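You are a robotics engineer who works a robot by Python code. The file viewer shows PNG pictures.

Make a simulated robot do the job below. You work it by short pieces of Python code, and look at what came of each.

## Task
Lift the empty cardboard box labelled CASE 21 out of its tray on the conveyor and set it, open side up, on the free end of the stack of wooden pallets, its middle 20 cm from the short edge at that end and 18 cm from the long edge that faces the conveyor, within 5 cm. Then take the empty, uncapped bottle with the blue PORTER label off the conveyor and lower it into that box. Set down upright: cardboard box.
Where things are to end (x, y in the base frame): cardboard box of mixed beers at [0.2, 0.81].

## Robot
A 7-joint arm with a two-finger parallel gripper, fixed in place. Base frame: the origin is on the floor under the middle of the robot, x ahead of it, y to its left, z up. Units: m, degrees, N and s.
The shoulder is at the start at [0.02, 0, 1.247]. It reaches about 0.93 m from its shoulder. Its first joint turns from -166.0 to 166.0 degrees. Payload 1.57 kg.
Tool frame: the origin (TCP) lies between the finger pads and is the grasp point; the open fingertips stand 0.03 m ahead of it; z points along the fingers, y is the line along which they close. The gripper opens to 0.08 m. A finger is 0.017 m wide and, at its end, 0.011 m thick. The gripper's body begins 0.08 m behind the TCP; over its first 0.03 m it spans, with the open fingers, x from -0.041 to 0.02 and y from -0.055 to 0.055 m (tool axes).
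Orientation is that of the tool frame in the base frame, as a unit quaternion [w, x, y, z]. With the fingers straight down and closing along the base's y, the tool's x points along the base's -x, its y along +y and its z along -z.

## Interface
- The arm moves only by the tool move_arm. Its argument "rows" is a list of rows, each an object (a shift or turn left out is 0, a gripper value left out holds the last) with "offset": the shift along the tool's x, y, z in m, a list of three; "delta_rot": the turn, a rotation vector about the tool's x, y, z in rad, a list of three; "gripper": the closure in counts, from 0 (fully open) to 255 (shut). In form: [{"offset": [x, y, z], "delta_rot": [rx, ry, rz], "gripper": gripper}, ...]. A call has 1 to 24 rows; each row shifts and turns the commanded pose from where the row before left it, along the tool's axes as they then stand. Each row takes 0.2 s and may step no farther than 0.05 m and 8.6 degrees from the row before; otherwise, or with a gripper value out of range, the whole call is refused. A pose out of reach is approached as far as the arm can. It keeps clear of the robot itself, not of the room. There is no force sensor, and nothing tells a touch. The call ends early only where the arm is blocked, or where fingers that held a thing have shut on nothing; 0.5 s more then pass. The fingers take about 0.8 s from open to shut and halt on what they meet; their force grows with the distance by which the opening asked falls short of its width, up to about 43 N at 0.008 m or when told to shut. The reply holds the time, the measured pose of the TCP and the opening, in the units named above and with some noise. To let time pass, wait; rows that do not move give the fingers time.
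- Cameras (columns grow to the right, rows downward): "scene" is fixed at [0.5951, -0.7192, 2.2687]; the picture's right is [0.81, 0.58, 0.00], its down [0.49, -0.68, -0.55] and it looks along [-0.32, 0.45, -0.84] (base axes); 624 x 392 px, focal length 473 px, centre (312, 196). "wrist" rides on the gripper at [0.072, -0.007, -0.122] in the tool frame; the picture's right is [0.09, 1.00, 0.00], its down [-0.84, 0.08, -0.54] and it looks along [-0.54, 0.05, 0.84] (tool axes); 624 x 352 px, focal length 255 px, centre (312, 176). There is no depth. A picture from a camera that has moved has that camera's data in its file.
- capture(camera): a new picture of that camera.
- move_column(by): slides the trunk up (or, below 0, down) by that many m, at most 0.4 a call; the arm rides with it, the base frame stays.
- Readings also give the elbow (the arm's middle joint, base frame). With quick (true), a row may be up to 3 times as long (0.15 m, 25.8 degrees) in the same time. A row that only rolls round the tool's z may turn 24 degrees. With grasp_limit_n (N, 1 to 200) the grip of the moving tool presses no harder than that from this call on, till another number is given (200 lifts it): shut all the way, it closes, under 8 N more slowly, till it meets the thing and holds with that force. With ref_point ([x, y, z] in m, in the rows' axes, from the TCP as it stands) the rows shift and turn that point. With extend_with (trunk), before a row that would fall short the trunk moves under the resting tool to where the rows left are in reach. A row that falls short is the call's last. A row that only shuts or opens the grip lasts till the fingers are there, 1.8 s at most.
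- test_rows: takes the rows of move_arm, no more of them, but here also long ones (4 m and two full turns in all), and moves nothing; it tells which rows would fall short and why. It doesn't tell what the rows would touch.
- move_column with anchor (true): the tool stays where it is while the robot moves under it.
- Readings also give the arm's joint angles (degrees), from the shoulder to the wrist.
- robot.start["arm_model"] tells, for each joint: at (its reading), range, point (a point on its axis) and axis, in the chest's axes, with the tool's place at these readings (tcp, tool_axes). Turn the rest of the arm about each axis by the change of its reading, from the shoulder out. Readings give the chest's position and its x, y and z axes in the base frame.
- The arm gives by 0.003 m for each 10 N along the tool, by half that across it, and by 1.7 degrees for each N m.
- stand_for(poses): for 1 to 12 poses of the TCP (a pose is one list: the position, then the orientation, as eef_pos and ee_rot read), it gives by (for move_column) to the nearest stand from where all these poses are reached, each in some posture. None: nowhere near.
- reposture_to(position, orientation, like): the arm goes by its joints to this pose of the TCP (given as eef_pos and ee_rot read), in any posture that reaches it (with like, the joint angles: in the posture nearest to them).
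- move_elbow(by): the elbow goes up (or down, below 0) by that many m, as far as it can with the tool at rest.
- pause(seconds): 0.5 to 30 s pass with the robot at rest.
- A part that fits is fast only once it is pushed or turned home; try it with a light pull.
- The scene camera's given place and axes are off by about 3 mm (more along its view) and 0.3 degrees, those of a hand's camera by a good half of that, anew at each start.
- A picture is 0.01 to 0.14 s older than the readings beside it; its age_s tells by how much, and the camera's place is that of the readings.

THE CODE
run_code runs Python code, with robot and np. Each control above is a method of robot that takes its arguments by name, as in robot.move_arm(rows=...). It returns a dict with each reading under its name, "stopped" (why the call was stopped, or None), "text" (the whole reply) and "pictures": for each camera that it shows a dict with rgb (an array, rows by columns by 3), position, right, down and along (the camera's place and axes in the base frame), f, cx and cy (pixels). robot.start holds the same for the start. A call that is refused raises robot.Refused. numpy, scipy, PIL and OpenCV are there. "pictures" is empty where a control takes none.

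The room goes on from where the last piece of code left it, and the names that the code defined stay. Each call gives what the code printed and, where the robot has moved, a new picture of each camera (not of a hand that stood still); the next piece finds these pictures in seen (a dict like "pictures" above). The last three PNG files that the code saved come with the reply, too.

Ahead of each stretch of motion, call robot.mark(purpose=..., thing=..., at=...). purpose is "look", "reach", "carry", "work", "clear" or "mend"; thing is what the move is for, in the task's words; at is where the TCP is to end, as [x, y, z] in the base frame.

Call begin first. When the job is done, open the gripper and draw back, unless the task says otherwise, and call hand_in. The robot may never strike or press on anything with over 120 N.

Request:
begin()

```text
The code runs in /workdir/runs/start0.
time: 0.0
eef_pos: [0.3204, -0.2284, 1.4604]
ee_rot: [0.001, 0.0, 1.0, 0.0]
width: 0.0797
joint angles: [41.6, 1.9, 4.6, 80.3, -0.2, 97.8, -37.1]
elbow: [0.0556, -0.0288, 1.6066]
trunk travel left (down, up): [-0.427, 0.053]
chest position: [0.0013, 0.0005, 1.2475]
chest axes: [[1.0, 0.0, 0.0], [0.0, 1.0, 0.0], [0.0, 0.0, 1.0]]
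at 0 s; pictures: scene, wrist
```

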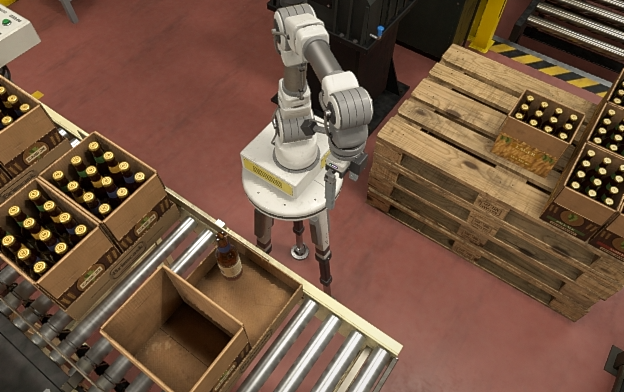

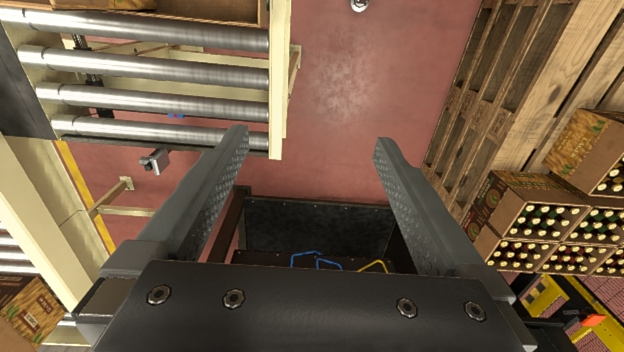

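```python
from PIL import Image
import json
s=robot.start
for k,v in s.items():
    if k!='pictures': print(k, v)
for c,p in s['pictures'].items():
    print(c,{k:(v if k!='rgb' else v.shape) for k,v in p.items()})
def crop(p,box,sc,name):
    im=Image.fromarray(p['rgb']).crop(box); im=im.resize((im.width*sc,im.height*sc),Image.BICUBIC); im.save(name)
P0=s['pictures']
crop(P0['scene'],(80,200,330,392),5,'a.png')
crop(P0['scene'],(350,20,624,330),4,'b.png')
crop(P0['wrist'],(0,0,624,352),2,'c.png')
```

```text
stopped None
text time: 0.0
eef_pos: [0.3204, -0.2284, 1.4604]
ee_rot: [0.001, 0.0, 1.0, 0.0]
width: 0.0797
joint angles: [41.6, 1.9, 4.6, 80.3, -0.2, 97.8, -37.1]
elbow: [0.0556, -0.0288, 1.6066]
trunk travel left (down, up): [-0.427, 0.053]
chest position: [0.0013, 0.0005, 1.2475]
chest axes: [[1.0, 0.0, 0.0], [0.0, 1.0, 0.0], [0.0, 0.0, 1.0]]
time 0.0
eef_pos [0.3204, -0.2284, 1.4604]
ee_rot [0.001, 0.0, 1.0, 0.0]
width 0.0797
joint angles [41.6, 1.9, 4.6, 80.3, -0.2, 97.8, -37.1]
elbow [0.0556, -0.0288, 1.6066]
trunk travel left (down, up) [-0.427, 0.053]
chest position [0.0013, 0.0005, 1.2475]
chest axes [[1.0, 0.0, 0.0], [0.0, 1.0, 0.0], [0.0, 0.0, 1.0]]
arm_model {'at': [41.63, 1.9, 4.58, 80.29, -0.15, 97.82, -37.06], 'range': [[-164.0, 164.0], [-84.0, 118.0], [-147.0, 147.0], [2.0, 147.0], [-164.0, 164.0], [-115.0, 115.0], [-172.0, 172.0]], 'point': [[0.02, 0.0, -0.14], [0.02, 0.0, 0.0], [0.0227, -0.0024, 0.1079], [0.0562, -0.0285, 0.3587], [0.1385, -0.0908, 0.4073], [0.3212, -0.2288, 0.4388], [0.3212, -0.2288, 0.3688]], 'axis': [[0.0, 0.0, -1.0], [0.6643, 0.7475, 0.0], [0.0248, -0.0221, 0.9994], [0.6025, 0.7981, 0.0027], [0.7905, -0.5972, 0.1359], [0.6028, 0.7979, 0.0], [-0.0001, 0.0001, -1.0]], 'slides': [False, False, False, False, False, False, False],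 'tcp': [0.3212, -0.2288, 0.2138], 'tool_axes': [[-1.0, 0.0001, 0.0001], [0.0001, 1.0, 0.0001], [-0.0001, 0.0001, -1.0]]}
scene {'position': array([ 0.5951, -0.7192,  2.2687]), 'right': array([0.8146, 0.58  , 0.    ]), 'down': array([ 0.4853, -0.6816, -0.5476]), 'along': array([-0.3176,  0.4461, -0.8367]), 'f': 473.0, 'cx': 312.0, 'cy': 196.0, 'age_s': 0.082, 'rgb': (392, 624, 3)}
wrist {'position': array([ 0.2499, -0.2357,  1.5847]), 'right': array([-0.0908,  0.9959, -0.0012]), 'down': array([0.8367, 0.0769, 0.5422]), 'along': array([ 0.5401,  0.0482, -0.8402]), 'f': 255.4, 'cx': 312.0, 'cy': 176.0, 'age_s': 0.03, 'rgb': (352, 624, 3)}
at 0 s; pictures: a.png, b.png, c.png
```

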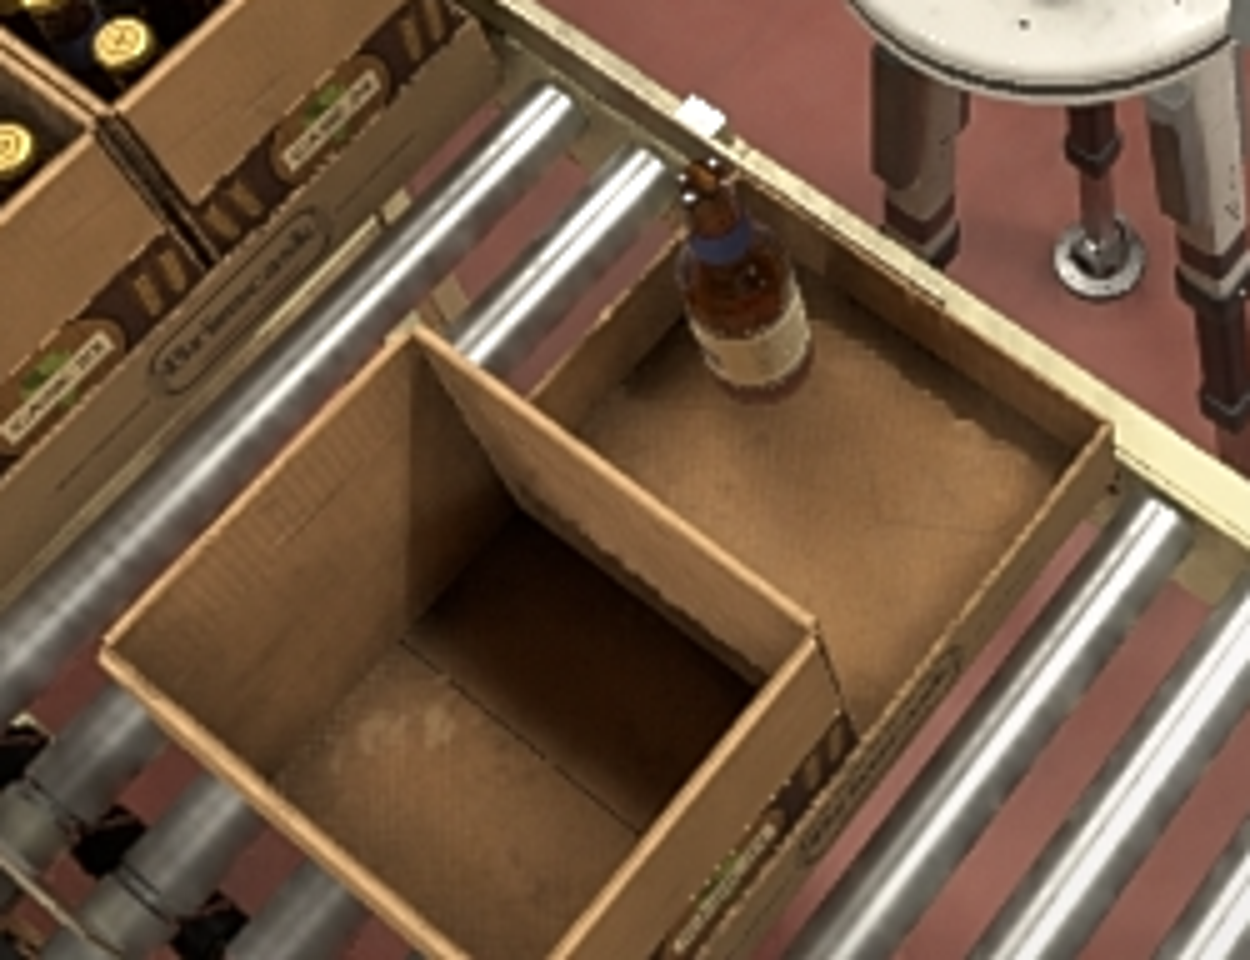

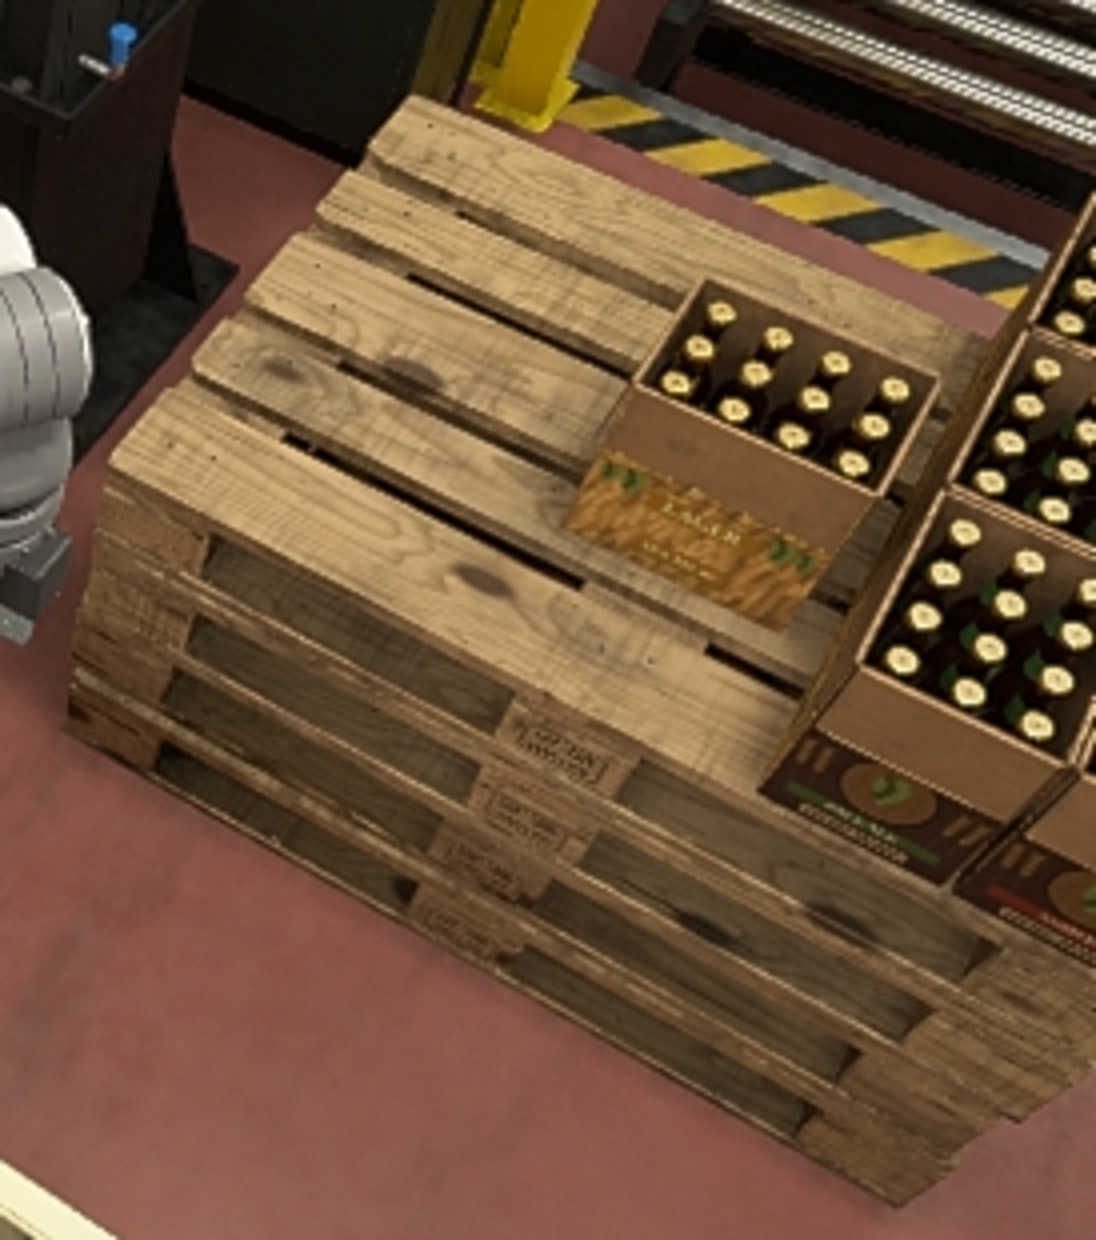

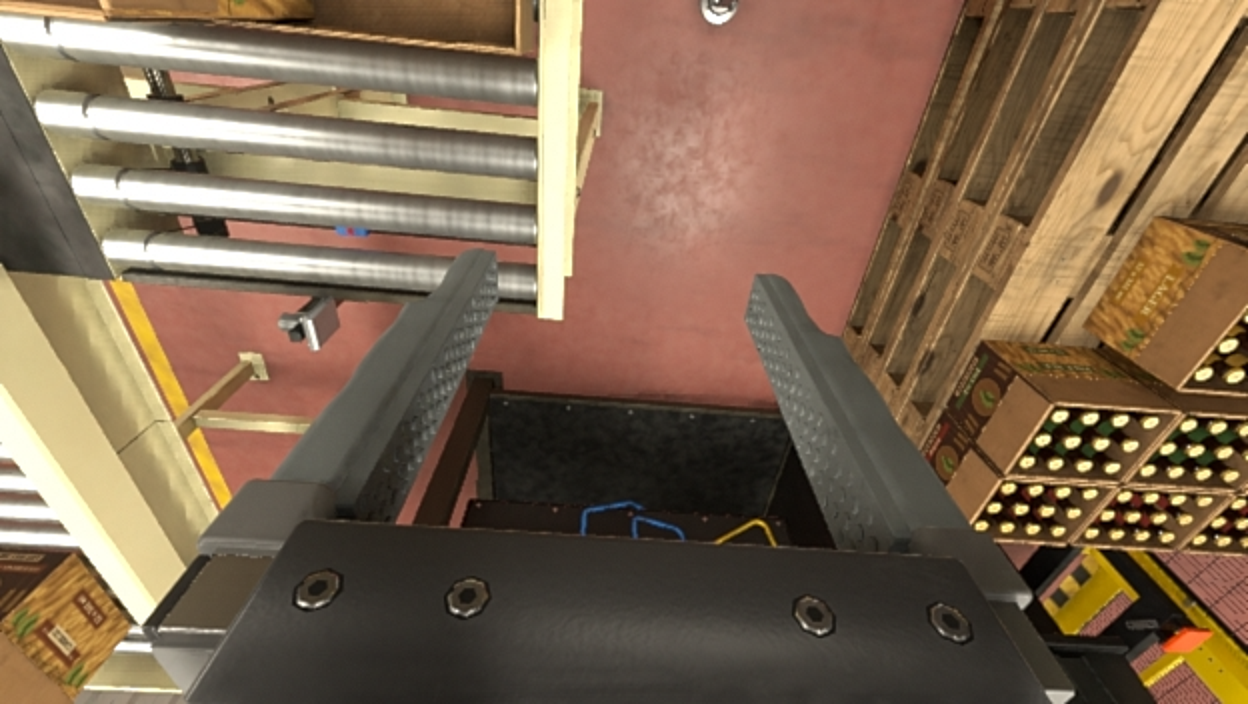

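```python
def ray(p,u,v):
    d=p['along']+p['right']*(u-p['cx'])/p['f']+p['down']*(v-p['cy'])/p['f']
    return np.array(p['position']),d/np.linalg.norm(d)
def atz(p,u,v,z):
    o,d=ray(p,u,v); return o+d*(z-o[2])/d[2]
def proj(p,X):
    r=np.array(X)-p['position']; a=r@p['along']
    return np.array([p['cx']+p['f']*(r@p['right'])/a,p['cy']+p['f']*(r@p['down'])/a])
def tri(obs):
    A=np.zeros((3,3));b=np.zeros(3)
    for p,u,v in obs:
        o,d=ray(p,u,v);M=np.eye(3)-np.outer(d,d);A+=M;b+=M@o
    X=np.linalg.solve(A,b)
    return X.round(4),[ (proj(p,X)-[u,v]).round(1) for p,u,v in obs]
np.set_printoptions(precision=4,suppress=True)
S=P0['scene'];W=P0['wrist']
print('tray corner',tri([(S,80+1108/5,200+428/5),(W,520/2,52/2)]))
print('rail end',tri([(S,402,347),(W,563/2,319/2)]))
print('lager bottom R',tri([(S,350+782/4,20+630/4),(W,1086/2,327/2)]))
print('lager bottom L',tri([(S,350+563/4,20+526/4),(W,1156/2,217/2)]))
print('lager top R',tri([(S,350+882/4,20+497/4),(W,1180/2,390/2)]))
print('pale bottom L',tri([(S,350+760/4,20+790/4),(W,982/2,341/2)]))
print('pale top L',tri([(S,350+860/4,20+668/4),(W,1052/2,405/2)]))
for z in (0.576,0.65,0.72):
    print(z,[atz(S,350+u/4,20+v/4,z) for u,v in [(108,462),(412,95),(1096,965)]])
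print('floor',atz(S,350+900/4,20+1207/4,0),atz(S,350+65/4,20+728/4,0))
for z in (0.9,1.0,1.05,1.1,1.15):
    print(z,[atz(S,80+u/5,200+v/5,z) for u,v in [(415,328),(815,628),(103,652)]])
```

```text
tray corner (array([ 0.2807, -0.3268,  1.0556]), [array([-0.1, -0. ]), array([0. , 0.1])])
rail end (array([ 0.5866, -0.2888,  0.9892]), [array([ 0.7, -0.3]), array([-0.6, -0.5])])
lager bottom R (array([0.7301, 0.8503, 0.5854]), [array([ 0.1, -0.4]), array([-0.5, -0. ])])
lager bottom L (array([0.4766, 0.8405, 0.5898]), [array([ 0., -0.]), array([0., 0.])])
lager top R (array([0.7334, 0.8521, 0.8154]), [array([ 0.1, -0.8]), array([-1.2, -0.1])])
pale bottom L (array([0.7842, 0.6327, 0.591 ]), [array([-0. ,  0.1]), array([0.2, 0. ])])
pale top L (array([0.7857, 0.6298, 0.8209]), [array([ 0.1, -0.2]), array([-0.2, -0. ])])
0.576 [array([0.004 , 0.6342, 0.576 ]), array([0.0031, 1.4296, 0.576 ]), array([1.127, 0.644, 0.576])]
0.65 [array([0.0298, 0.575 , 0.65  ]), array([0.029 , 1.3357, 0.65  ]), array([1.1038, 0.5844, 0.65  ])]
0.72 [array([0.0543, 0.5191, 0.72  ]), array([0.0535, 1.2468, 0.72  ]), array([1.0818, 0.528 , 0.72  ])]
floor [1.2057 0.6374 0.    ] [0.0088 0.6361 0.    ]
0.9 [array([-0.1551, -0.4758,  0.9   ]), array([ 0.1742, -0.4768,  0.9   ]), array([-0.1549, -0.7286,  0.9   ])]
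1.0 [array([-0.1003, -0.4936,  1.    ]), array([ 0.2049, -0.4945,  1.    ]), array([-0.1001, -0.7279,  1.    ])]
1.05 [array([-0.0729, -0.5025,  1.05  ]), array([ 0.2203, -0.5034,  1.05  ]), array([-0.0727, -0.7275,  1.05  ])]
1.1 [array([-0.0455, -0.5114,  1.1   ]), array([ 0.2357, -0.5122,  1.1   ]), array([-0.0453, -0.7272,  1.1   ])]
1.15 [array([-0.0181, -0.5203,  1.15  ]), array([ 0.2511, -0.5211,  1.15  ]), array([-0.0179, -0.7269,  1.15  ])]
at 0 s; pictures: none, as the robot has not moved
```

```python
def avg(cam,n=8):
    ps=[robot.capture(camera=cam)['pictures'][cam] for _ in range(n)]
    p=dict(ps[-1]); p['rgb']=np.mean([q['rgb'].astype(float) for q in ps],0).round().astype(np.uint8)
    for k in('position','right','down','along'): p[k]=np.mean([q[k] for q in ps],0)
    return p
S=avg('scene',6);W=avg('wrist',4)
from PIL import ImageDraw
def crop(p,box,sc,name,pts=(),gam=1.0,lines=()):
    a=(255*(p['rgb']/255.)**gam).astype(np.uint8)
    im=Image.fromarray(a).crop(box); im=im.resize((im.width*sc,im.height*sc),Image.LANCZOS)
    d=ImageDraw.Draw(im)
    for X in pts:
        u,v=(proj(p,X)-box[:2])*sc; d.ellipse([u-3,v-3,u+3,v+3],outline=(0,255,255))
    for A,B in lines:
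        a=(proj(p,A)-box[:2])*sc;b=(proj(p,B)-box[:2])*sc; d.line([*a,*b],fill=(0,255,0))
    im.save(name)
crop(S,(270,80,390,230),7,'a.png',gam=0.7)
crop(S,(195,215,265,295),12,'b.png',gam=0.8)
crop(S,(180,310,270,392),12,'c.png',gam=0.7)
print(robot.capture(camera='scene')['text'])
```

```text
taken
at 0 s; pictures: a.png, b.png, c.png
```

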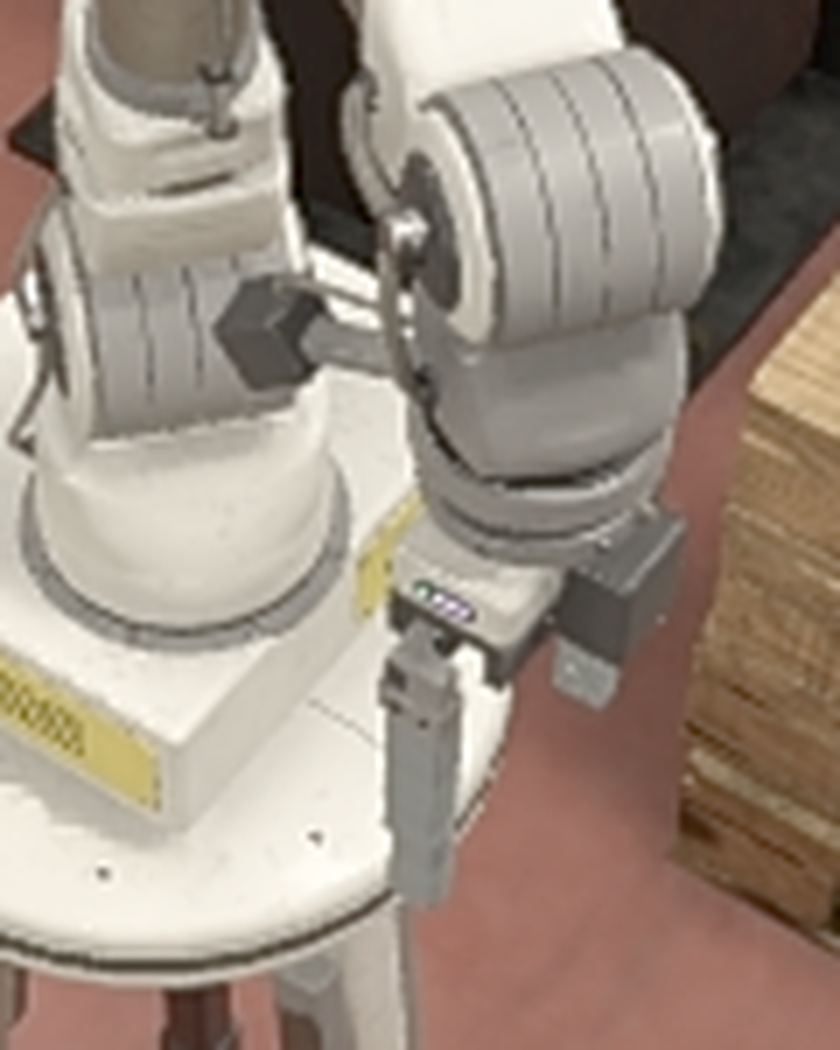

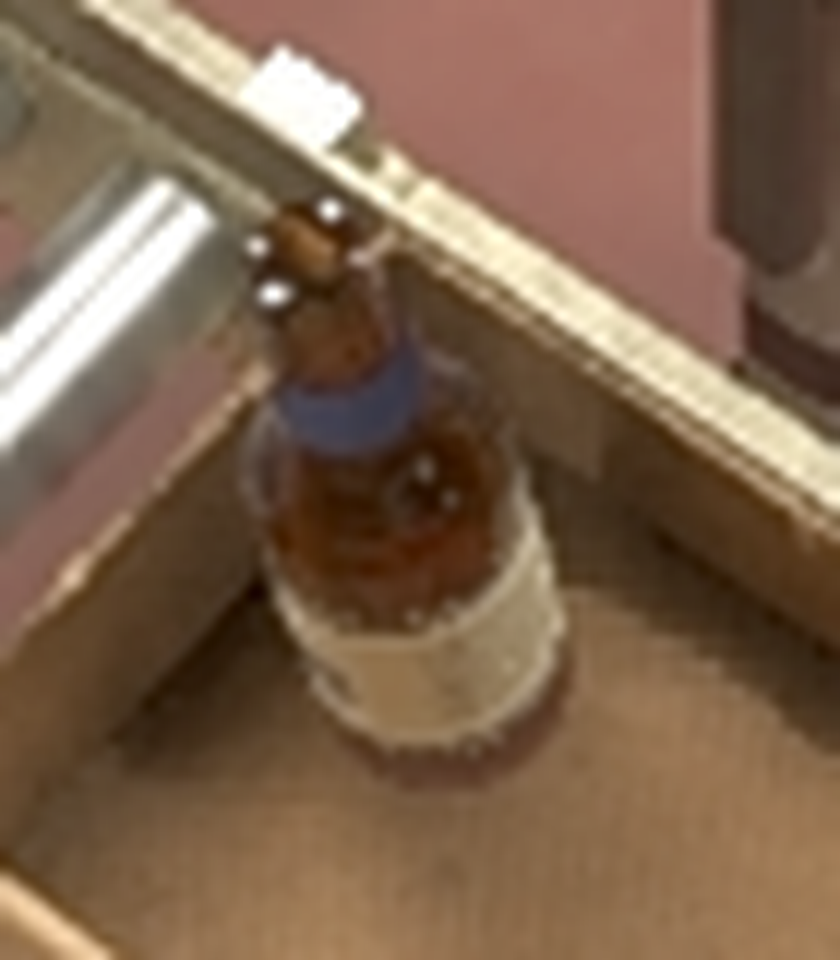

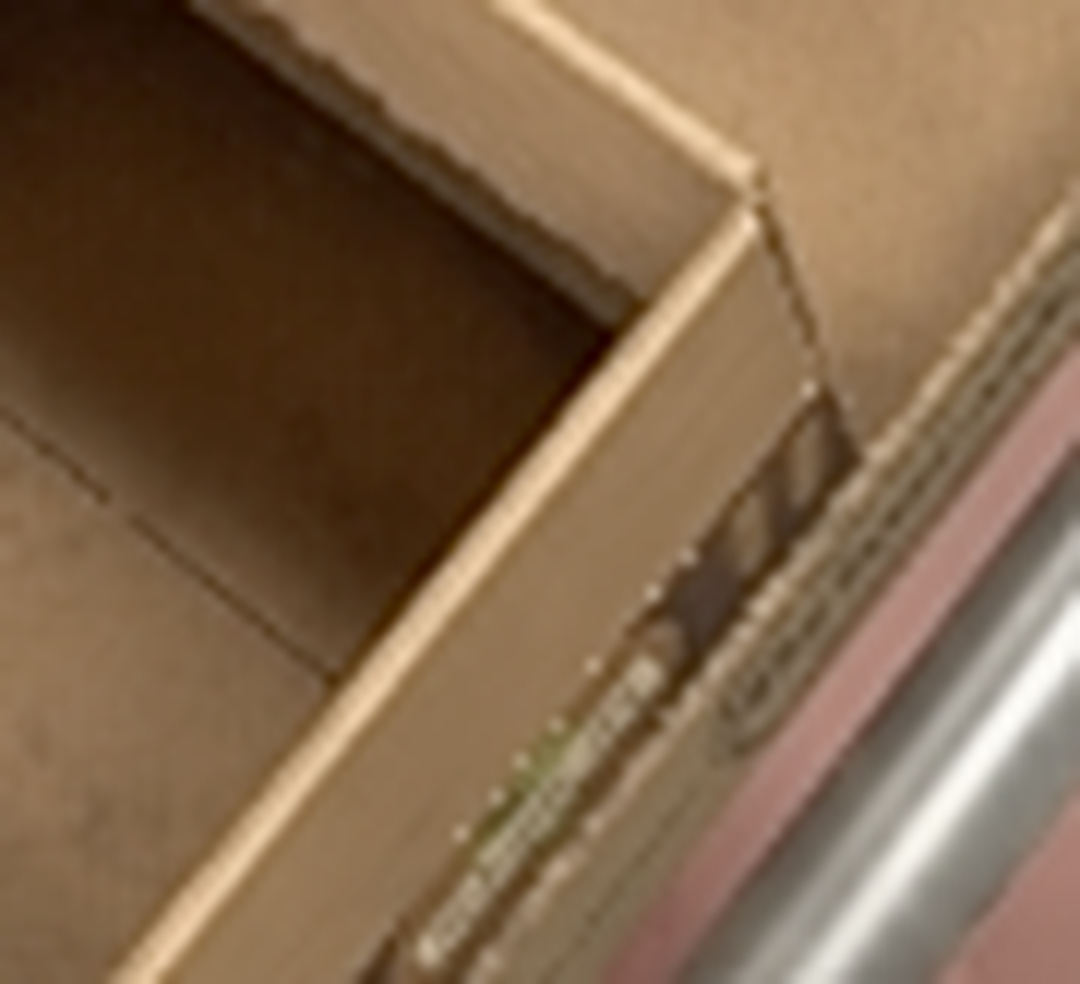

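```python
from scipy.spatial.transform import Rotation as Rot, Slerp
for z in (1.2,1.215,1.23):
    print(z,[atz(S,u,v,z) for u,v in [(80+415/5,200+325/5),(180+770/12,310+175/12),(80+99/5,200+652/5)]])
# vertical edge: top (inner) & bottom (inner)
for z in (0.98,0.99,1.0): print('inner bottom',atz(S,80+507/5,200+512/5,z),'seam',atz(S,80+402/5,200+641/5,z),atz(S,180+335/12,310+683/12,z))
for z in (1.2,1.215,1.23): print('mouth',atz(S,195+305/12,215+250/12,z))
for z in (0.98,0.99): print('base',atz(S,195+445/12,215+675/12,z))
am=robot.start['arm_model']
q0=np.array(am['at']);PT=np.array(am['point']);AX=np.array(am['axis']);RG=np.array(am['range'])
def fk(q,cz=1.2475):
    R=np.eye(3);t=np.zeros(3);pts=[]
    for i in range(7):
        pts.append(R@PT[i]+t+[0,0,cz])
        Ri=Rot.from_rotvec(AX[i]/np.linalg.norm(AX[i])*np.radians(q[i]-q0[i])).as_matrix()
        t=t+R@(PT[i]-Ri@PT[i]);R=R@Ri
    return R@np.array(am['tcp'])+t+[0,0,cz],R@np.array(am['tool_axes']).T,np.array(pts)
Rdown=np.diag([-1.,1,-1])
def ori(yaw,lean): # fingers lean toward azimuth yaw
    return Rot.from_euler('z',yaw,degrees=True).as_matrix()@Rot.from_euler('y',-lean,degrees=True).as_matrix()@Rdown
def quat(R):
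    x,y,z,w=Rot.from_matrix(R).as_quat(); return [w,x,y,z]
def mat(q): return Rot.from_quat([q[1],q[2],q[3],q[0]]).as_matrix()
print(ori(90,30))
for lean in (20,25,30,35,40):
  for y in (0.78,0.81):
    r=robot.stand_for(poses=[[0.105,y,0.80,*quat(ori(90,lean))]]);print(lean,y,r['text'])
crop(W,(0,0,312,60),5,'a.png',gam=0.8)
```

```text
1.2 [array([ 0.0081, -0.528 ,  1.2   ]), array([ 0.2671, -0.5266,  1.2   ]), array([ 0.008 , -0.7276,  1.2   ])]
1.215 [array([ 0.0164, -0.5307,  1.215 ]), array([ 0.2717, -0.5293,  1.215 ]), array([ 0.0162, -0.7275,  1.215 ])]
1.23 [array([ 0.0246, -0.5334,  1.23  ]), array([ 0.2763, -0.532 ,  1.23  ]), array([ 0.0245, -0.7273,  1.23  ])]
inner bottom [ 0.0133 -0.5411  0.98  ] seam [ 0.0182 -0.6284  0.98  ] [ 0.1946 -0.6293  0.98  ]
inner bottom [ 0.0178 -0.5425  0.99  ] seam [ 0.0227 -0.6291  0.99  ] [ 0.1977 -0.63    0.99  ]
inner bottom [ 0.0223 -0.5439  1.    ] seam [ 0.0272 -0.6299  1.    ] [ 0.2009 -0.6307  1.    ]
mouth [ 0.0692 -0.3846  1.2   ]
mouth [ 0.0765 -0.3893  1.215 ]
mouth [ 0.0839 -0.394   1.23  ]
base [ 0.0678 -0.3849  0.98  ]
base [ 0.0719 -0.3875  0.99  ]
[[-0.    -1.     0.   ]
 [-0.866  0.     0.5  ]
 [-0.5    0.    -0.866]]
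20 0.78 by: None
20 0.81 by: None
25 0.78 by: None
25 0.81 by: None
30 0.78 by: None
30 0.81 by: None
35 0.78 by: -0.2
35 0.81 by: None
40 0.78 by: -0.2
40 0.81 by: None
at 0 s; pictures: scene, wrist, a.png
```

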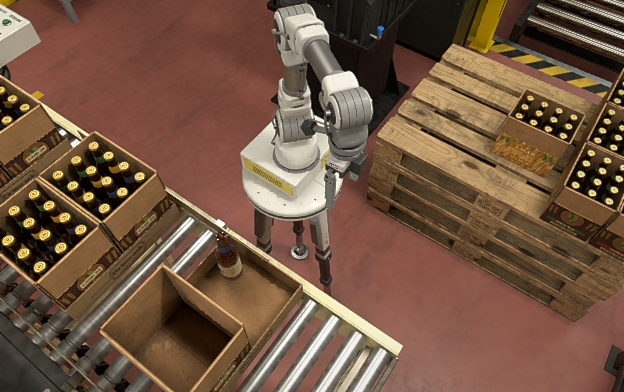

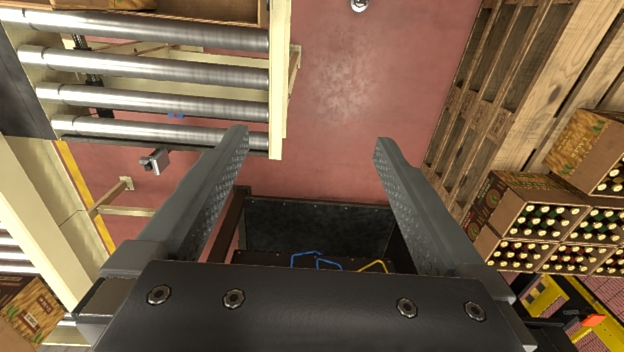

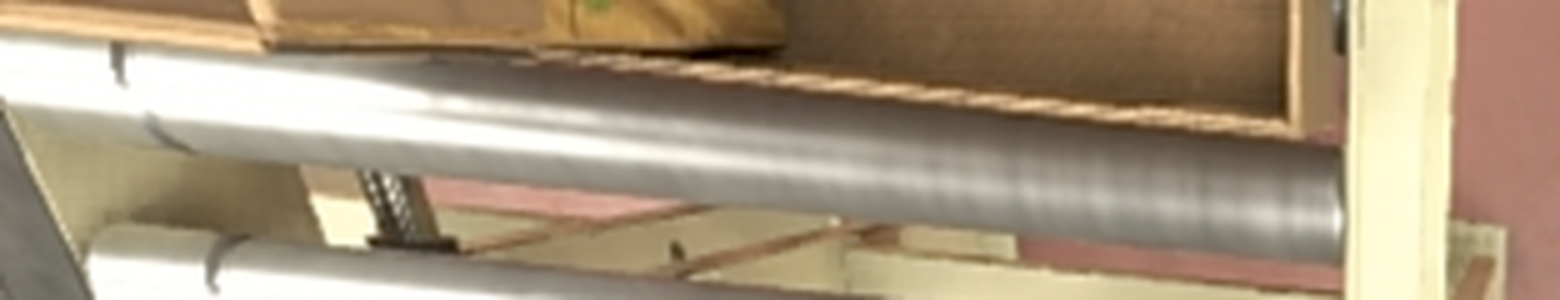

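```python
X,e=tri([(S,180+770/12,310+175/12),(W,268/5,48/5)]);print(X,e)
o,d=ray(W,783/5,45/5);print('bottom',o+d*(X[1]-o[1])/d[1])
cur=dict(robot.start)
def pose(): return np.array(cur['eef_pos']),mat(cur['ee_rot'])
def torows(poses,start=None):
    p,R=start if start is not None else pose(); rows=[]
    for P in poses:
        r={'offset':(R.T@(np.array(P[0])-p)).tolist(),'delta_rot':Rot.from_matrix(R.T@P[1]).as_rotvec().tolist()}
        if len(P)>2 and P[2] is not None: r['gripper']=int(round(P[2]))
        rows.append(r);p,R=np.array(P[0]),P[1]
    return rows
for lean in (30,35,40,45):
  for y in (0.78,0.795,0.81):
    rows=torows([([0.5,0.1,1.4],ori(30,lean)),([0.105,0.6,1.3],ori(90,lean)),([0.105,y,1.15],ori(90,lean)),([0.105,y,1.08],ori(90,lean))])
    w=np.array([0.105,y,1.08])-0.225*ori(90,lean)[:,2]-[0.02,0,1.2475]
    print(lean,y,round(np.linalg.norm(w),3),robot.test_rows(rows=rows)['text'])
```

```text
[ 0.2763 -0.5328  1.2332] [array([-0.4, -0.1]), array([0.8, 0.9])]
bottom [ 0.2735 -0.5328  1.0013]
30 0.78 0.673 every row is in reach
30 0.795 0.688 every row is in reach
30 0.81 0.703 would fall short: row 3, 4 (row 3: the arm is stretched; short by 0.01 m and 0.0 degrees; another posture of the arm reaches the last pose; with extend_with the robot looks for a place from which the rows are in reach)
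35 0.78 0.657 every row is in reach
35 0.795 0.672 every row is in reach
35 0.81 0.686 every row is in reach
40 0.78 0.641 every row is in reach
40 0.795 0.656 every row is in reach
40 0.81 0.671 every row is in reach
45 0.78 0.627 every row is in reach
45 0.795 0.642 every row is in reach
45 0.81 0.656 every row is in reach
at 0 s; pictures: scene, wrist
```

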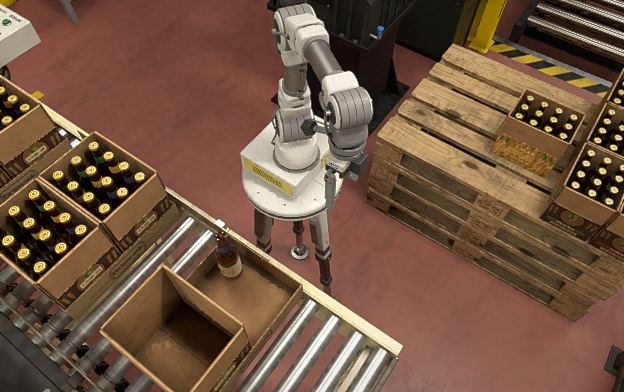

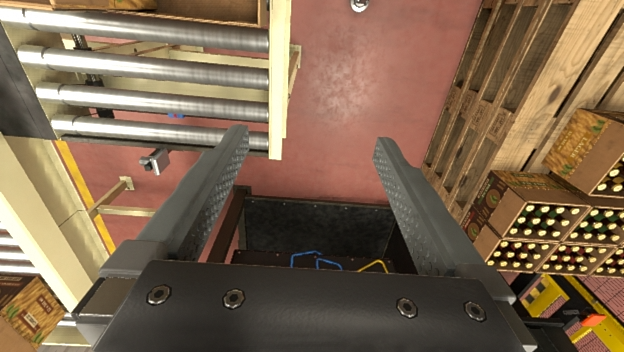

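```python
from scipy.ndimage import gaussian_filter1d
def plan(wps,v=0.042,w=7.0,blend=0.03,grip=None,start=None,ramp=3):
    # polyline through (p,R) waypoints with rounded corners and eased speed
    p0,R0=start if start is not None else pose()
    Ps=np.array([p0]+[np.array(a[0],float) for a in wps]);Rs=Rot.from_matrix([R0]+[a[1] for a in wps])
    seg=[max(np.linalg.norm(Ps[i+1]-Ps[i])/v,np.degrees((Rs[i].inv()*Rs[i+1]).magnitude())/w,1e-3) for i in range(len(wps))]
    T=np.r_[0,np.cumsum(seg)];N=2000;t=np.linspace(0,T[-1],N)
    P=np.stack([np.interp(t,T,Ps[:,k]) for k in range(3)],1);Q=Slerp(T,Rs)(np.clip(t,0,T[-1])).as_quat()
    for i in range(1,N):
        if Q[i]@Q[i-1]<0:Q[i]*=-1
    A=np.c_[P,Q]
    if len(wps)>1 and blend>0:
        ext=np.r_[2*A[0]-A[:0:-1],A,2*A[-1]-A[-2::-1]]
        A=gaussian_filter1d(ext,min(blend/v/T[-1]*N,N/5),axis=0)[N-1:2*N-1]
    n=1
    while True:
        k=np.arange(n)+0.5;sp=np.minimum(1,np.minimum(k,n-k)/ramp+0.08)
        if sp.sum()>=T[-1]:break
        n+=1
    s=np.cumsum(sp)/sp.sum();out=[]
    for x in s:
        a=A[int(round(x*(N-1)))]
        out.append((a[:3],Rot.from_quat(a[3:]).as_matrix(),None if grip is None else grip[0]+(grip[1]-grip[0])*x))
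    return out
def show(r):
    global cur
    cur=dict(r);print(r['text'])
def go(poses,**kw):
    rows=torows(poses)
    for i in range(0,len(rows),24):
        r=robot.move_arm(rows=rows[i:i+24],**kw);show(r)
        if r['stopped']: print('STOPPED',r['stopped']);return r
    p,R=pose();print('err',p-poses[-1][0],np.degrees(Rot.from_matrix(R@poses[-1][1].T).as_rotvec()))
    return r
Rg=ori(0,35);G=np.array([0.132,-0.5345,1.212]);pre=G-0.09*Rg[:,2]
pl=plan([(pre+[0.0,0.02,0.04],ori(0,33)),(pre,Rg)],grip=(0,80))
print(len(pl),robot.test_rows(rows=torows(pl+[(G,Rg),(G+[0,0,0.13],Rg)]))['text'])
robot.mark(purpose='reach',thing='empty cardboard box labelled CASE 21',at=G.tolist())
r=go(pl)
```

```text
14 every row is in reach
time: 3.4
eef_pos: [0.0811, -0.5354, 1.2855]
ee_rot: [0.301, -0.001, 0.954, 0.001]
width: 0.0559
joint angles: [83.7, 30.7, -20.6, 78.9, 44.7, 84.0, -112.3]
elbow: [0.0306, -0.211, 1.5382]
joints allow a turn about the tool's z of: [290.0, -60.0]
trunk travel left (down, up): [-0.427, 0.053]
chest position: [0.0013, 0.0006, 1.2475]
chest axes: [[1.0, 0.0, 0.0], [0.0, 1.0, -0.0001], [0.0, 0.0001, 1.0]]
err [ 0.0007 -0.0009 -0.0002] [ 0.0748 -0.0224  0.1437]
at 3 s; pictures: scene, wrist
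```

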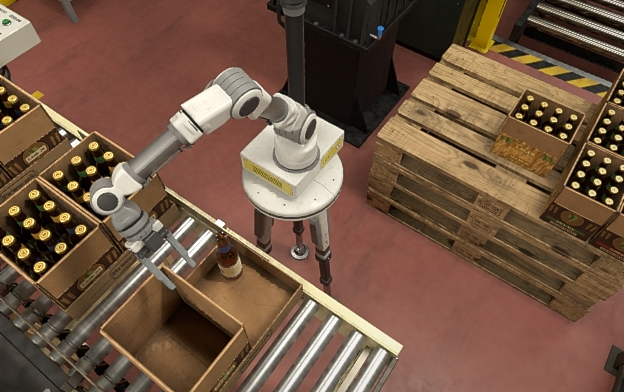

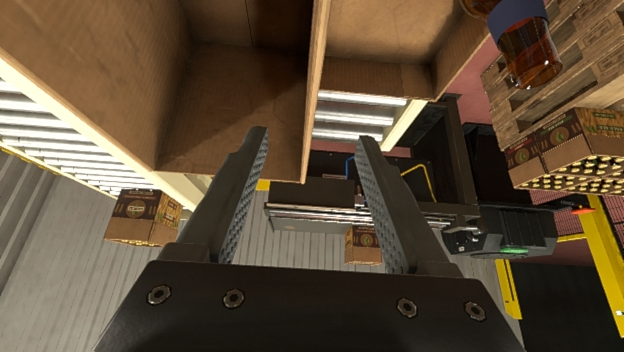

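```python
W1=avg('wrist',4)
crop(W1,(130,0,390,200),5,'a.png',pts=[[0.2763,-0.5328,1.232],[0.2763,-0.727,1.232],[0.05,-0.5334,1.232],[0.1,-0.5334,1.232]],gam=0.8)
crop(W1,(440,0,600,110),7,'b.png',pts=[atz(S,195+305/12,215+250/12,z) for z in(1.21,1.22,1.23)],gam=0.7)
print(W1['position'])
```

```text
[-0.0486 -0.543   1.3446]
at 3 s; pictures: a.png, b.png
```

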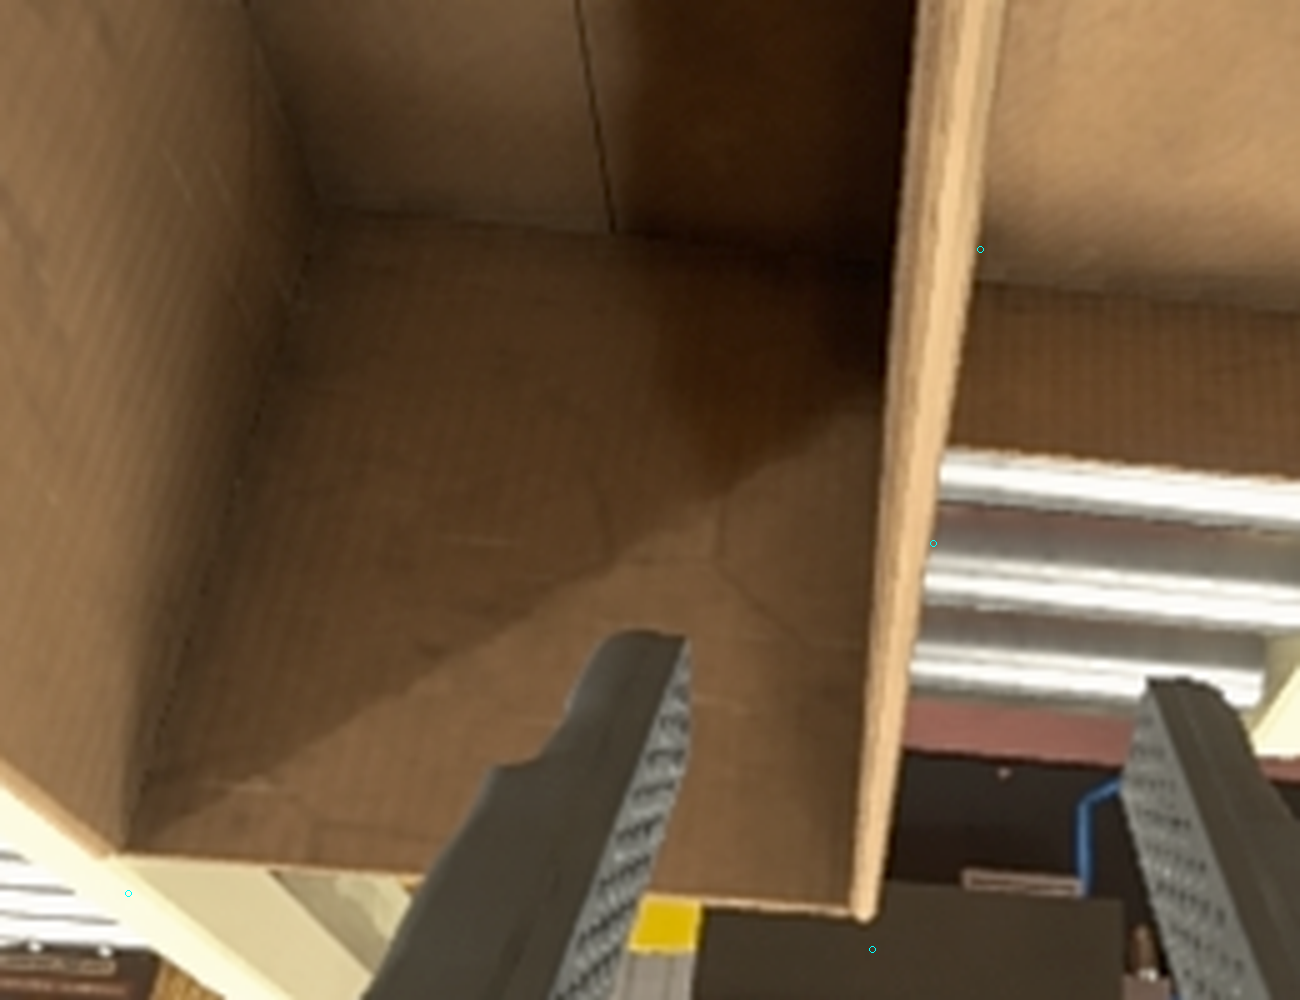

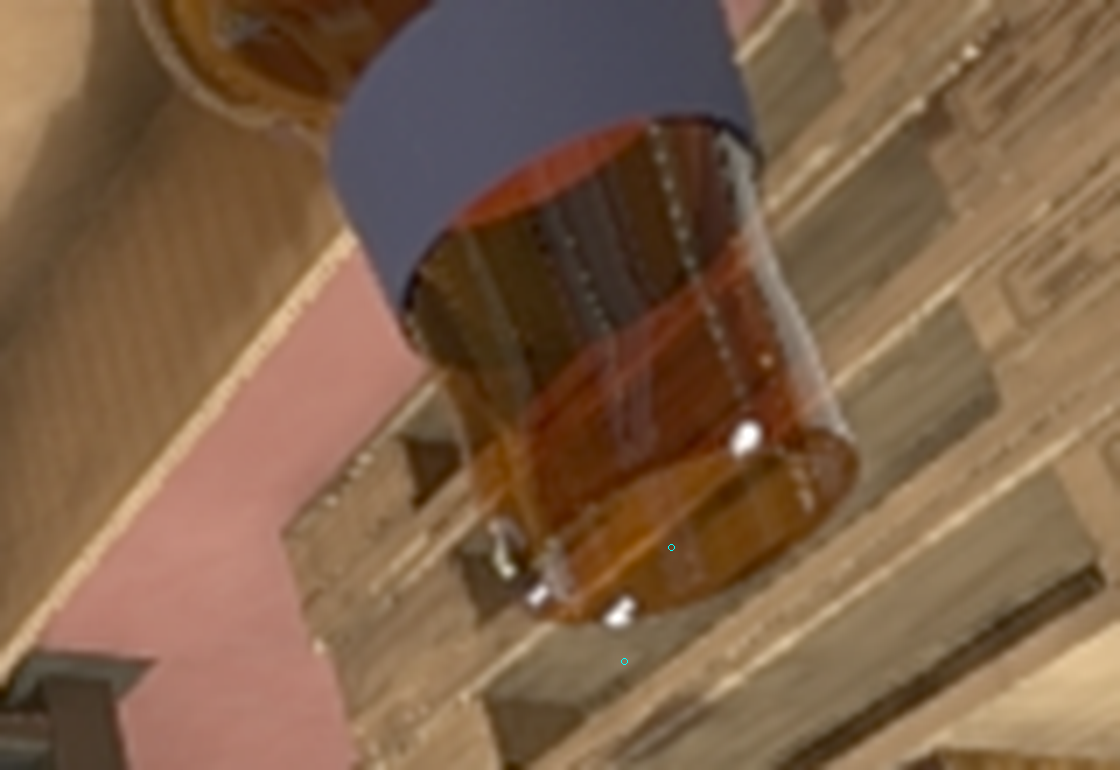

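```python
print(tri([(S,180+770/12,310+175/12),(W,268/5,48/5),(W1,130+876/5,920/5)]))
print(tri([(S,180+770/12,310+175/12),(W1,130+876/5,920/5)]))
print('mouth',tri([(S,195+305/12,215+250/12),(W1,440+693/7,525/7)]))
for z in (1.22,1.225):
  print([atz(W1,130+u/5,v/5,z) for u,v in [(876,920),(105,856),(965,0),(1005,0),(897,500),(935,500)]])
  print([atz(S,u,v,z) for u,v in [(80+415/5,200+325/5),(180+770/12,310+175/12),(80+99/5,200+652/5)]])
o,d=ray(W1,130+612/5,233/5);print('seam end',o+d*(0.271-o[0])/d[0])
```

```text
(array([ 0.2751, -0.5334,  1.2272]), [array([-0.7,  0.6]), array([ 4.1, -0.4]), array([-1. ,  2.1])])
(array([ 0.2746, -0.5317,  1.2243]), [array([-0.2,  0.2]), array([0.5, 0.1])])
mouth (array([ 0.0729, -0.3867,  1.2082]), [array([ 0. , -0.2]), array([-0.9, -0.1])])
[array([ 0.2859, -0.532 ,  1.22  ]), array([ 0.2822, -0.7393,  1.22  ]), array([ 0.0324, -0.5376,  1.22  ]), array([ 0.0319, -0.5338,  1.22  ]), array([ 0.1063, -0.5389,  1.22  ]), array([ 0.1055, -0.5333,  1.22  ])]
[array([ 0.0191, -0.5316,  1.22  ]), array([ 0.2732, -0.5302,  1.22  ]), array([ 0.019 , -0.7274,  1.22  ])]
[array([ 0.2725, -0.5324,  1.225 ]), array([ 0.2689, -0.7314,  1.225 ]), array([ 0.0291, -0.5378,  1.225 ]), array([ 0.0287, -0.5342,  1.225 ]), array([ 0.1001, -0.539 ,  1.225 ]), array([ 0.0993, -0.5336,  1.225 ])]
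[array([ 0.0219, -0.5325,  1.225 ]), array([ 0.2748, -0.5311,  1.225 ]), array([ 0.0217, -0.7274,  1.225 ])]
seam end [ 0.271  -0.6351  0.9897]
at 3 s; pictures: none, as the robot has not moved
```

```python
G=np.array([0.132,-0.5355,1.209])
robot.mark(purpose='reach',thing='empty cardboard box labelled CASE 21',at=G.tolist())
pl=plan([(G,Rg)],v=0.03,ramp=2)
pl.append((G,Rg,255))
r=go(pl)
```

```text
time: 5.6
eef_pos: [0.1348, -0.5368, 1.2083]
ee_rot: [0.298, 0.002, 0.955, -0.002]
width: 0.0056
joint angles: [79.2, 33.8, -17.9, 86.8, 47.6, 71.6, -114.5]
elbow: [0.0524, -0.2246, 1.5293]
joints allow a turn about the tool's z of: [300.0, -60.0]
trunk travel left (down, up): [-0.427, 0.053]
chest position: [0.0013, 0.0005, 1.2475]
chest axes: [[1.0, 0.0, 0.0], [0.0, 1.0, 0.0], [0.0, 0.0, 1.0]]
err [ 0.0028 -0.0013 -0.0007] [-0.1496  0.3398 -0.2874]
at 6 s; pictures: scene, wrist
```

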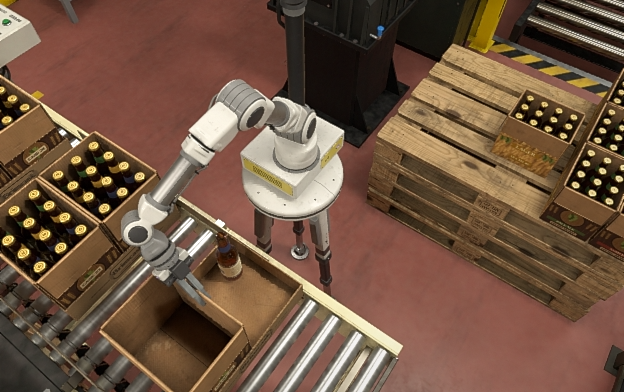

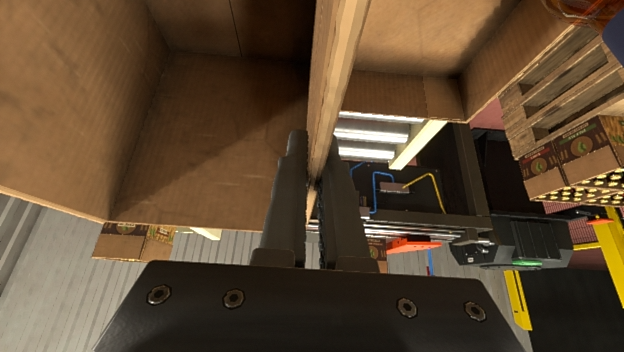

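```python
W2=seen['wrist'];S2=seen['scene']
pg,Rg_m=pose()
robot.mark(purpose='carry',thing='empty cardboard box labelled CASE 21',at=[0.106,0.796,0.805])
pl=plan([(pg+[0,0,0.125],Rg_m)],v=0.028,ramp=3)
print(robot.test_rows(rows=torows(pl))['text'])
r=go(pl)
S3=avg('scene',4)
crop(S3,(60,220,310,392),5,'a.png',gam=0.8)
```

```text
every row is in reach
time: 7.4
eef_pos: [0.1301, -0.5343, 1.3333]
ee_rot: [0.296, 0.004, 0.955, 0.001]
width: 0.0056
joint angles: [79.3, 28.2, -19.2, 74.0, 43.4, 85.8, -102.3]
elbow: [0.046, -0.1999, 1.5473]
joints allow a turn about the tool's z of: [280.0, -70.0]
trunk travel left (down, up): [-0.427, 0.053]
chest position: [0.0013, 0.0004, 1.2475]
chest axes: [[1.0, 0.0, 0.0], [0.0, 1.0, 0.0001], [0.0, -0.0001, 1.0]]
err [-0.0047  0.0025  0.    ] [ 0.397   0.2177 -0.1169]
at 7 s; pictures: scene, wrist, a.png
```

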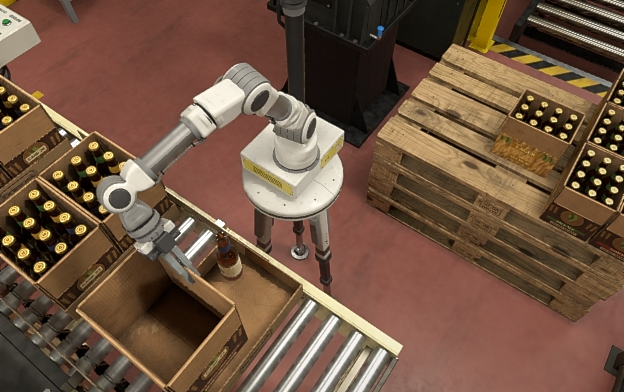

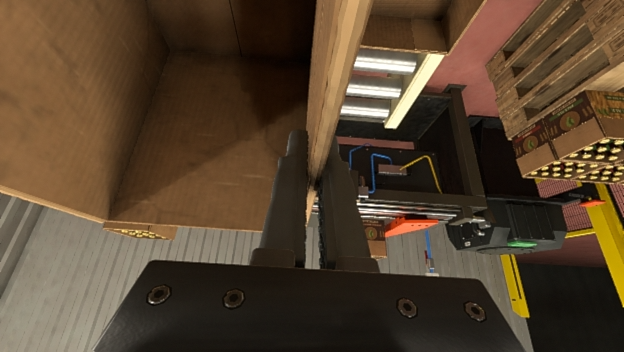

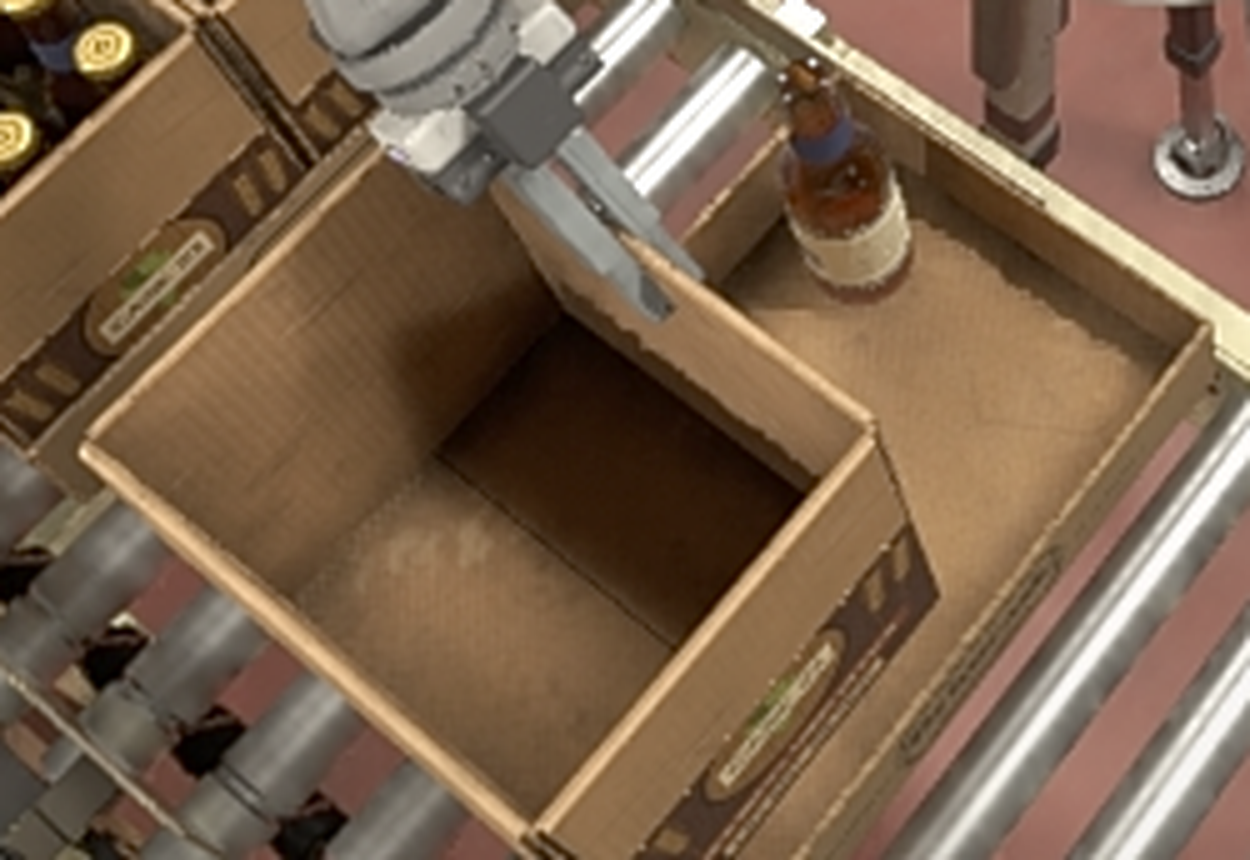

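```python
W3=avg('wrist',4)
p3,R3=pose()
def boxlines(c,Rb,L=0.253,Wd=0.195,H=0.234):
    V=[c+Rb@np.array([sx*L/2,sy*Wd/2,z]) for z in(0,H) for sx,sy in[(-1,-1),(1,-1),(1,1),(-1,1)]]
    return [(V[i],V[(i+1)%4]) for i in range(4)]+[(V[4+i],V[4+(i+1)%4]) for i in range(4)]+[(V[i],V[i+4]) for i in range(4)]
crop(W2,(60,0,360,240),4,'a.png',gam=0.7)
crop(W3,(60,0,360,240),4,'b.png',gam=0.7)
for z in (1.345,1.35): print([atz(S3,60+u/5,220+v/5,z) for u,v in [(875,420),(78,447),(530,850)]])
o,d=ray(S3,60+941/5,220+595/5);print([o+d*(z-o[2])/d[2] for z in (1.115,1.12)])
import cv2
def rect(p,A,B,C,name,n=(900,400),gam=0.7):
    # A top-left, B top-right, C bottom-left
    A,B,C=map(np.array,(A,B,C))
    src=np.float32([proj(p,X)-0.5 for X in (A,B,C,B+C-A)]);dst=np.float32([[0,0],[n[0],0],[0,n[1]],n])
    im=cv2.warpPerspective(p['rgb'],cv2.getPerspectiveTransform(src,dst),n,flags=cv2.INTER_CUBIC)
    Image.fromarray((255*(im/255.)**gam).astype(np.uint8)).save(name)
rect(S3,[0.271,-0.725,1.25],[0.271,-0.53,1.25],[0.271,-0.725,1.11],'c.png',(500,300))
wps=[([0.33,-0.46,1.335],ori(8,35)),([0.48,-0.22,1.335],ori(25,35)),([0.52,0.08,1.325],ori(45,35)),([0.44,0.38,1.27],ori(64,35)),([0.28,0.63,1.19],ori(80,35)),([0.106,0.79,1.13],ori(90,35))]
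plc=plan(wps,v=0.048,blend=0.07,ramp=4)
print(len(plc),robot.test_rows(rows=torows(plc[1::2]+plc[-1:]))['text'])
```

```text
[array([ 0.2691, -0.5309,  1.345 ]), array([ 0.0146, -0.7261,  1.345 ]), array([ 0.2731, -0.7301,  1.345 ])]
[array([ 0.2709, -0.5319,  1.35  ]), array([ 0.0177, -0.726 ,  1.35  ]), array([ 0.2748, -0.73  ,  1.35  ])]
[array([ 0.2719, -0.5329,  1.115 ]), array([ 0.2733, -0.5338,  1.12  ])]
39 every row is in reach
at 7 s; pictures: scene, wrist, a.png, b.png, c.png
```

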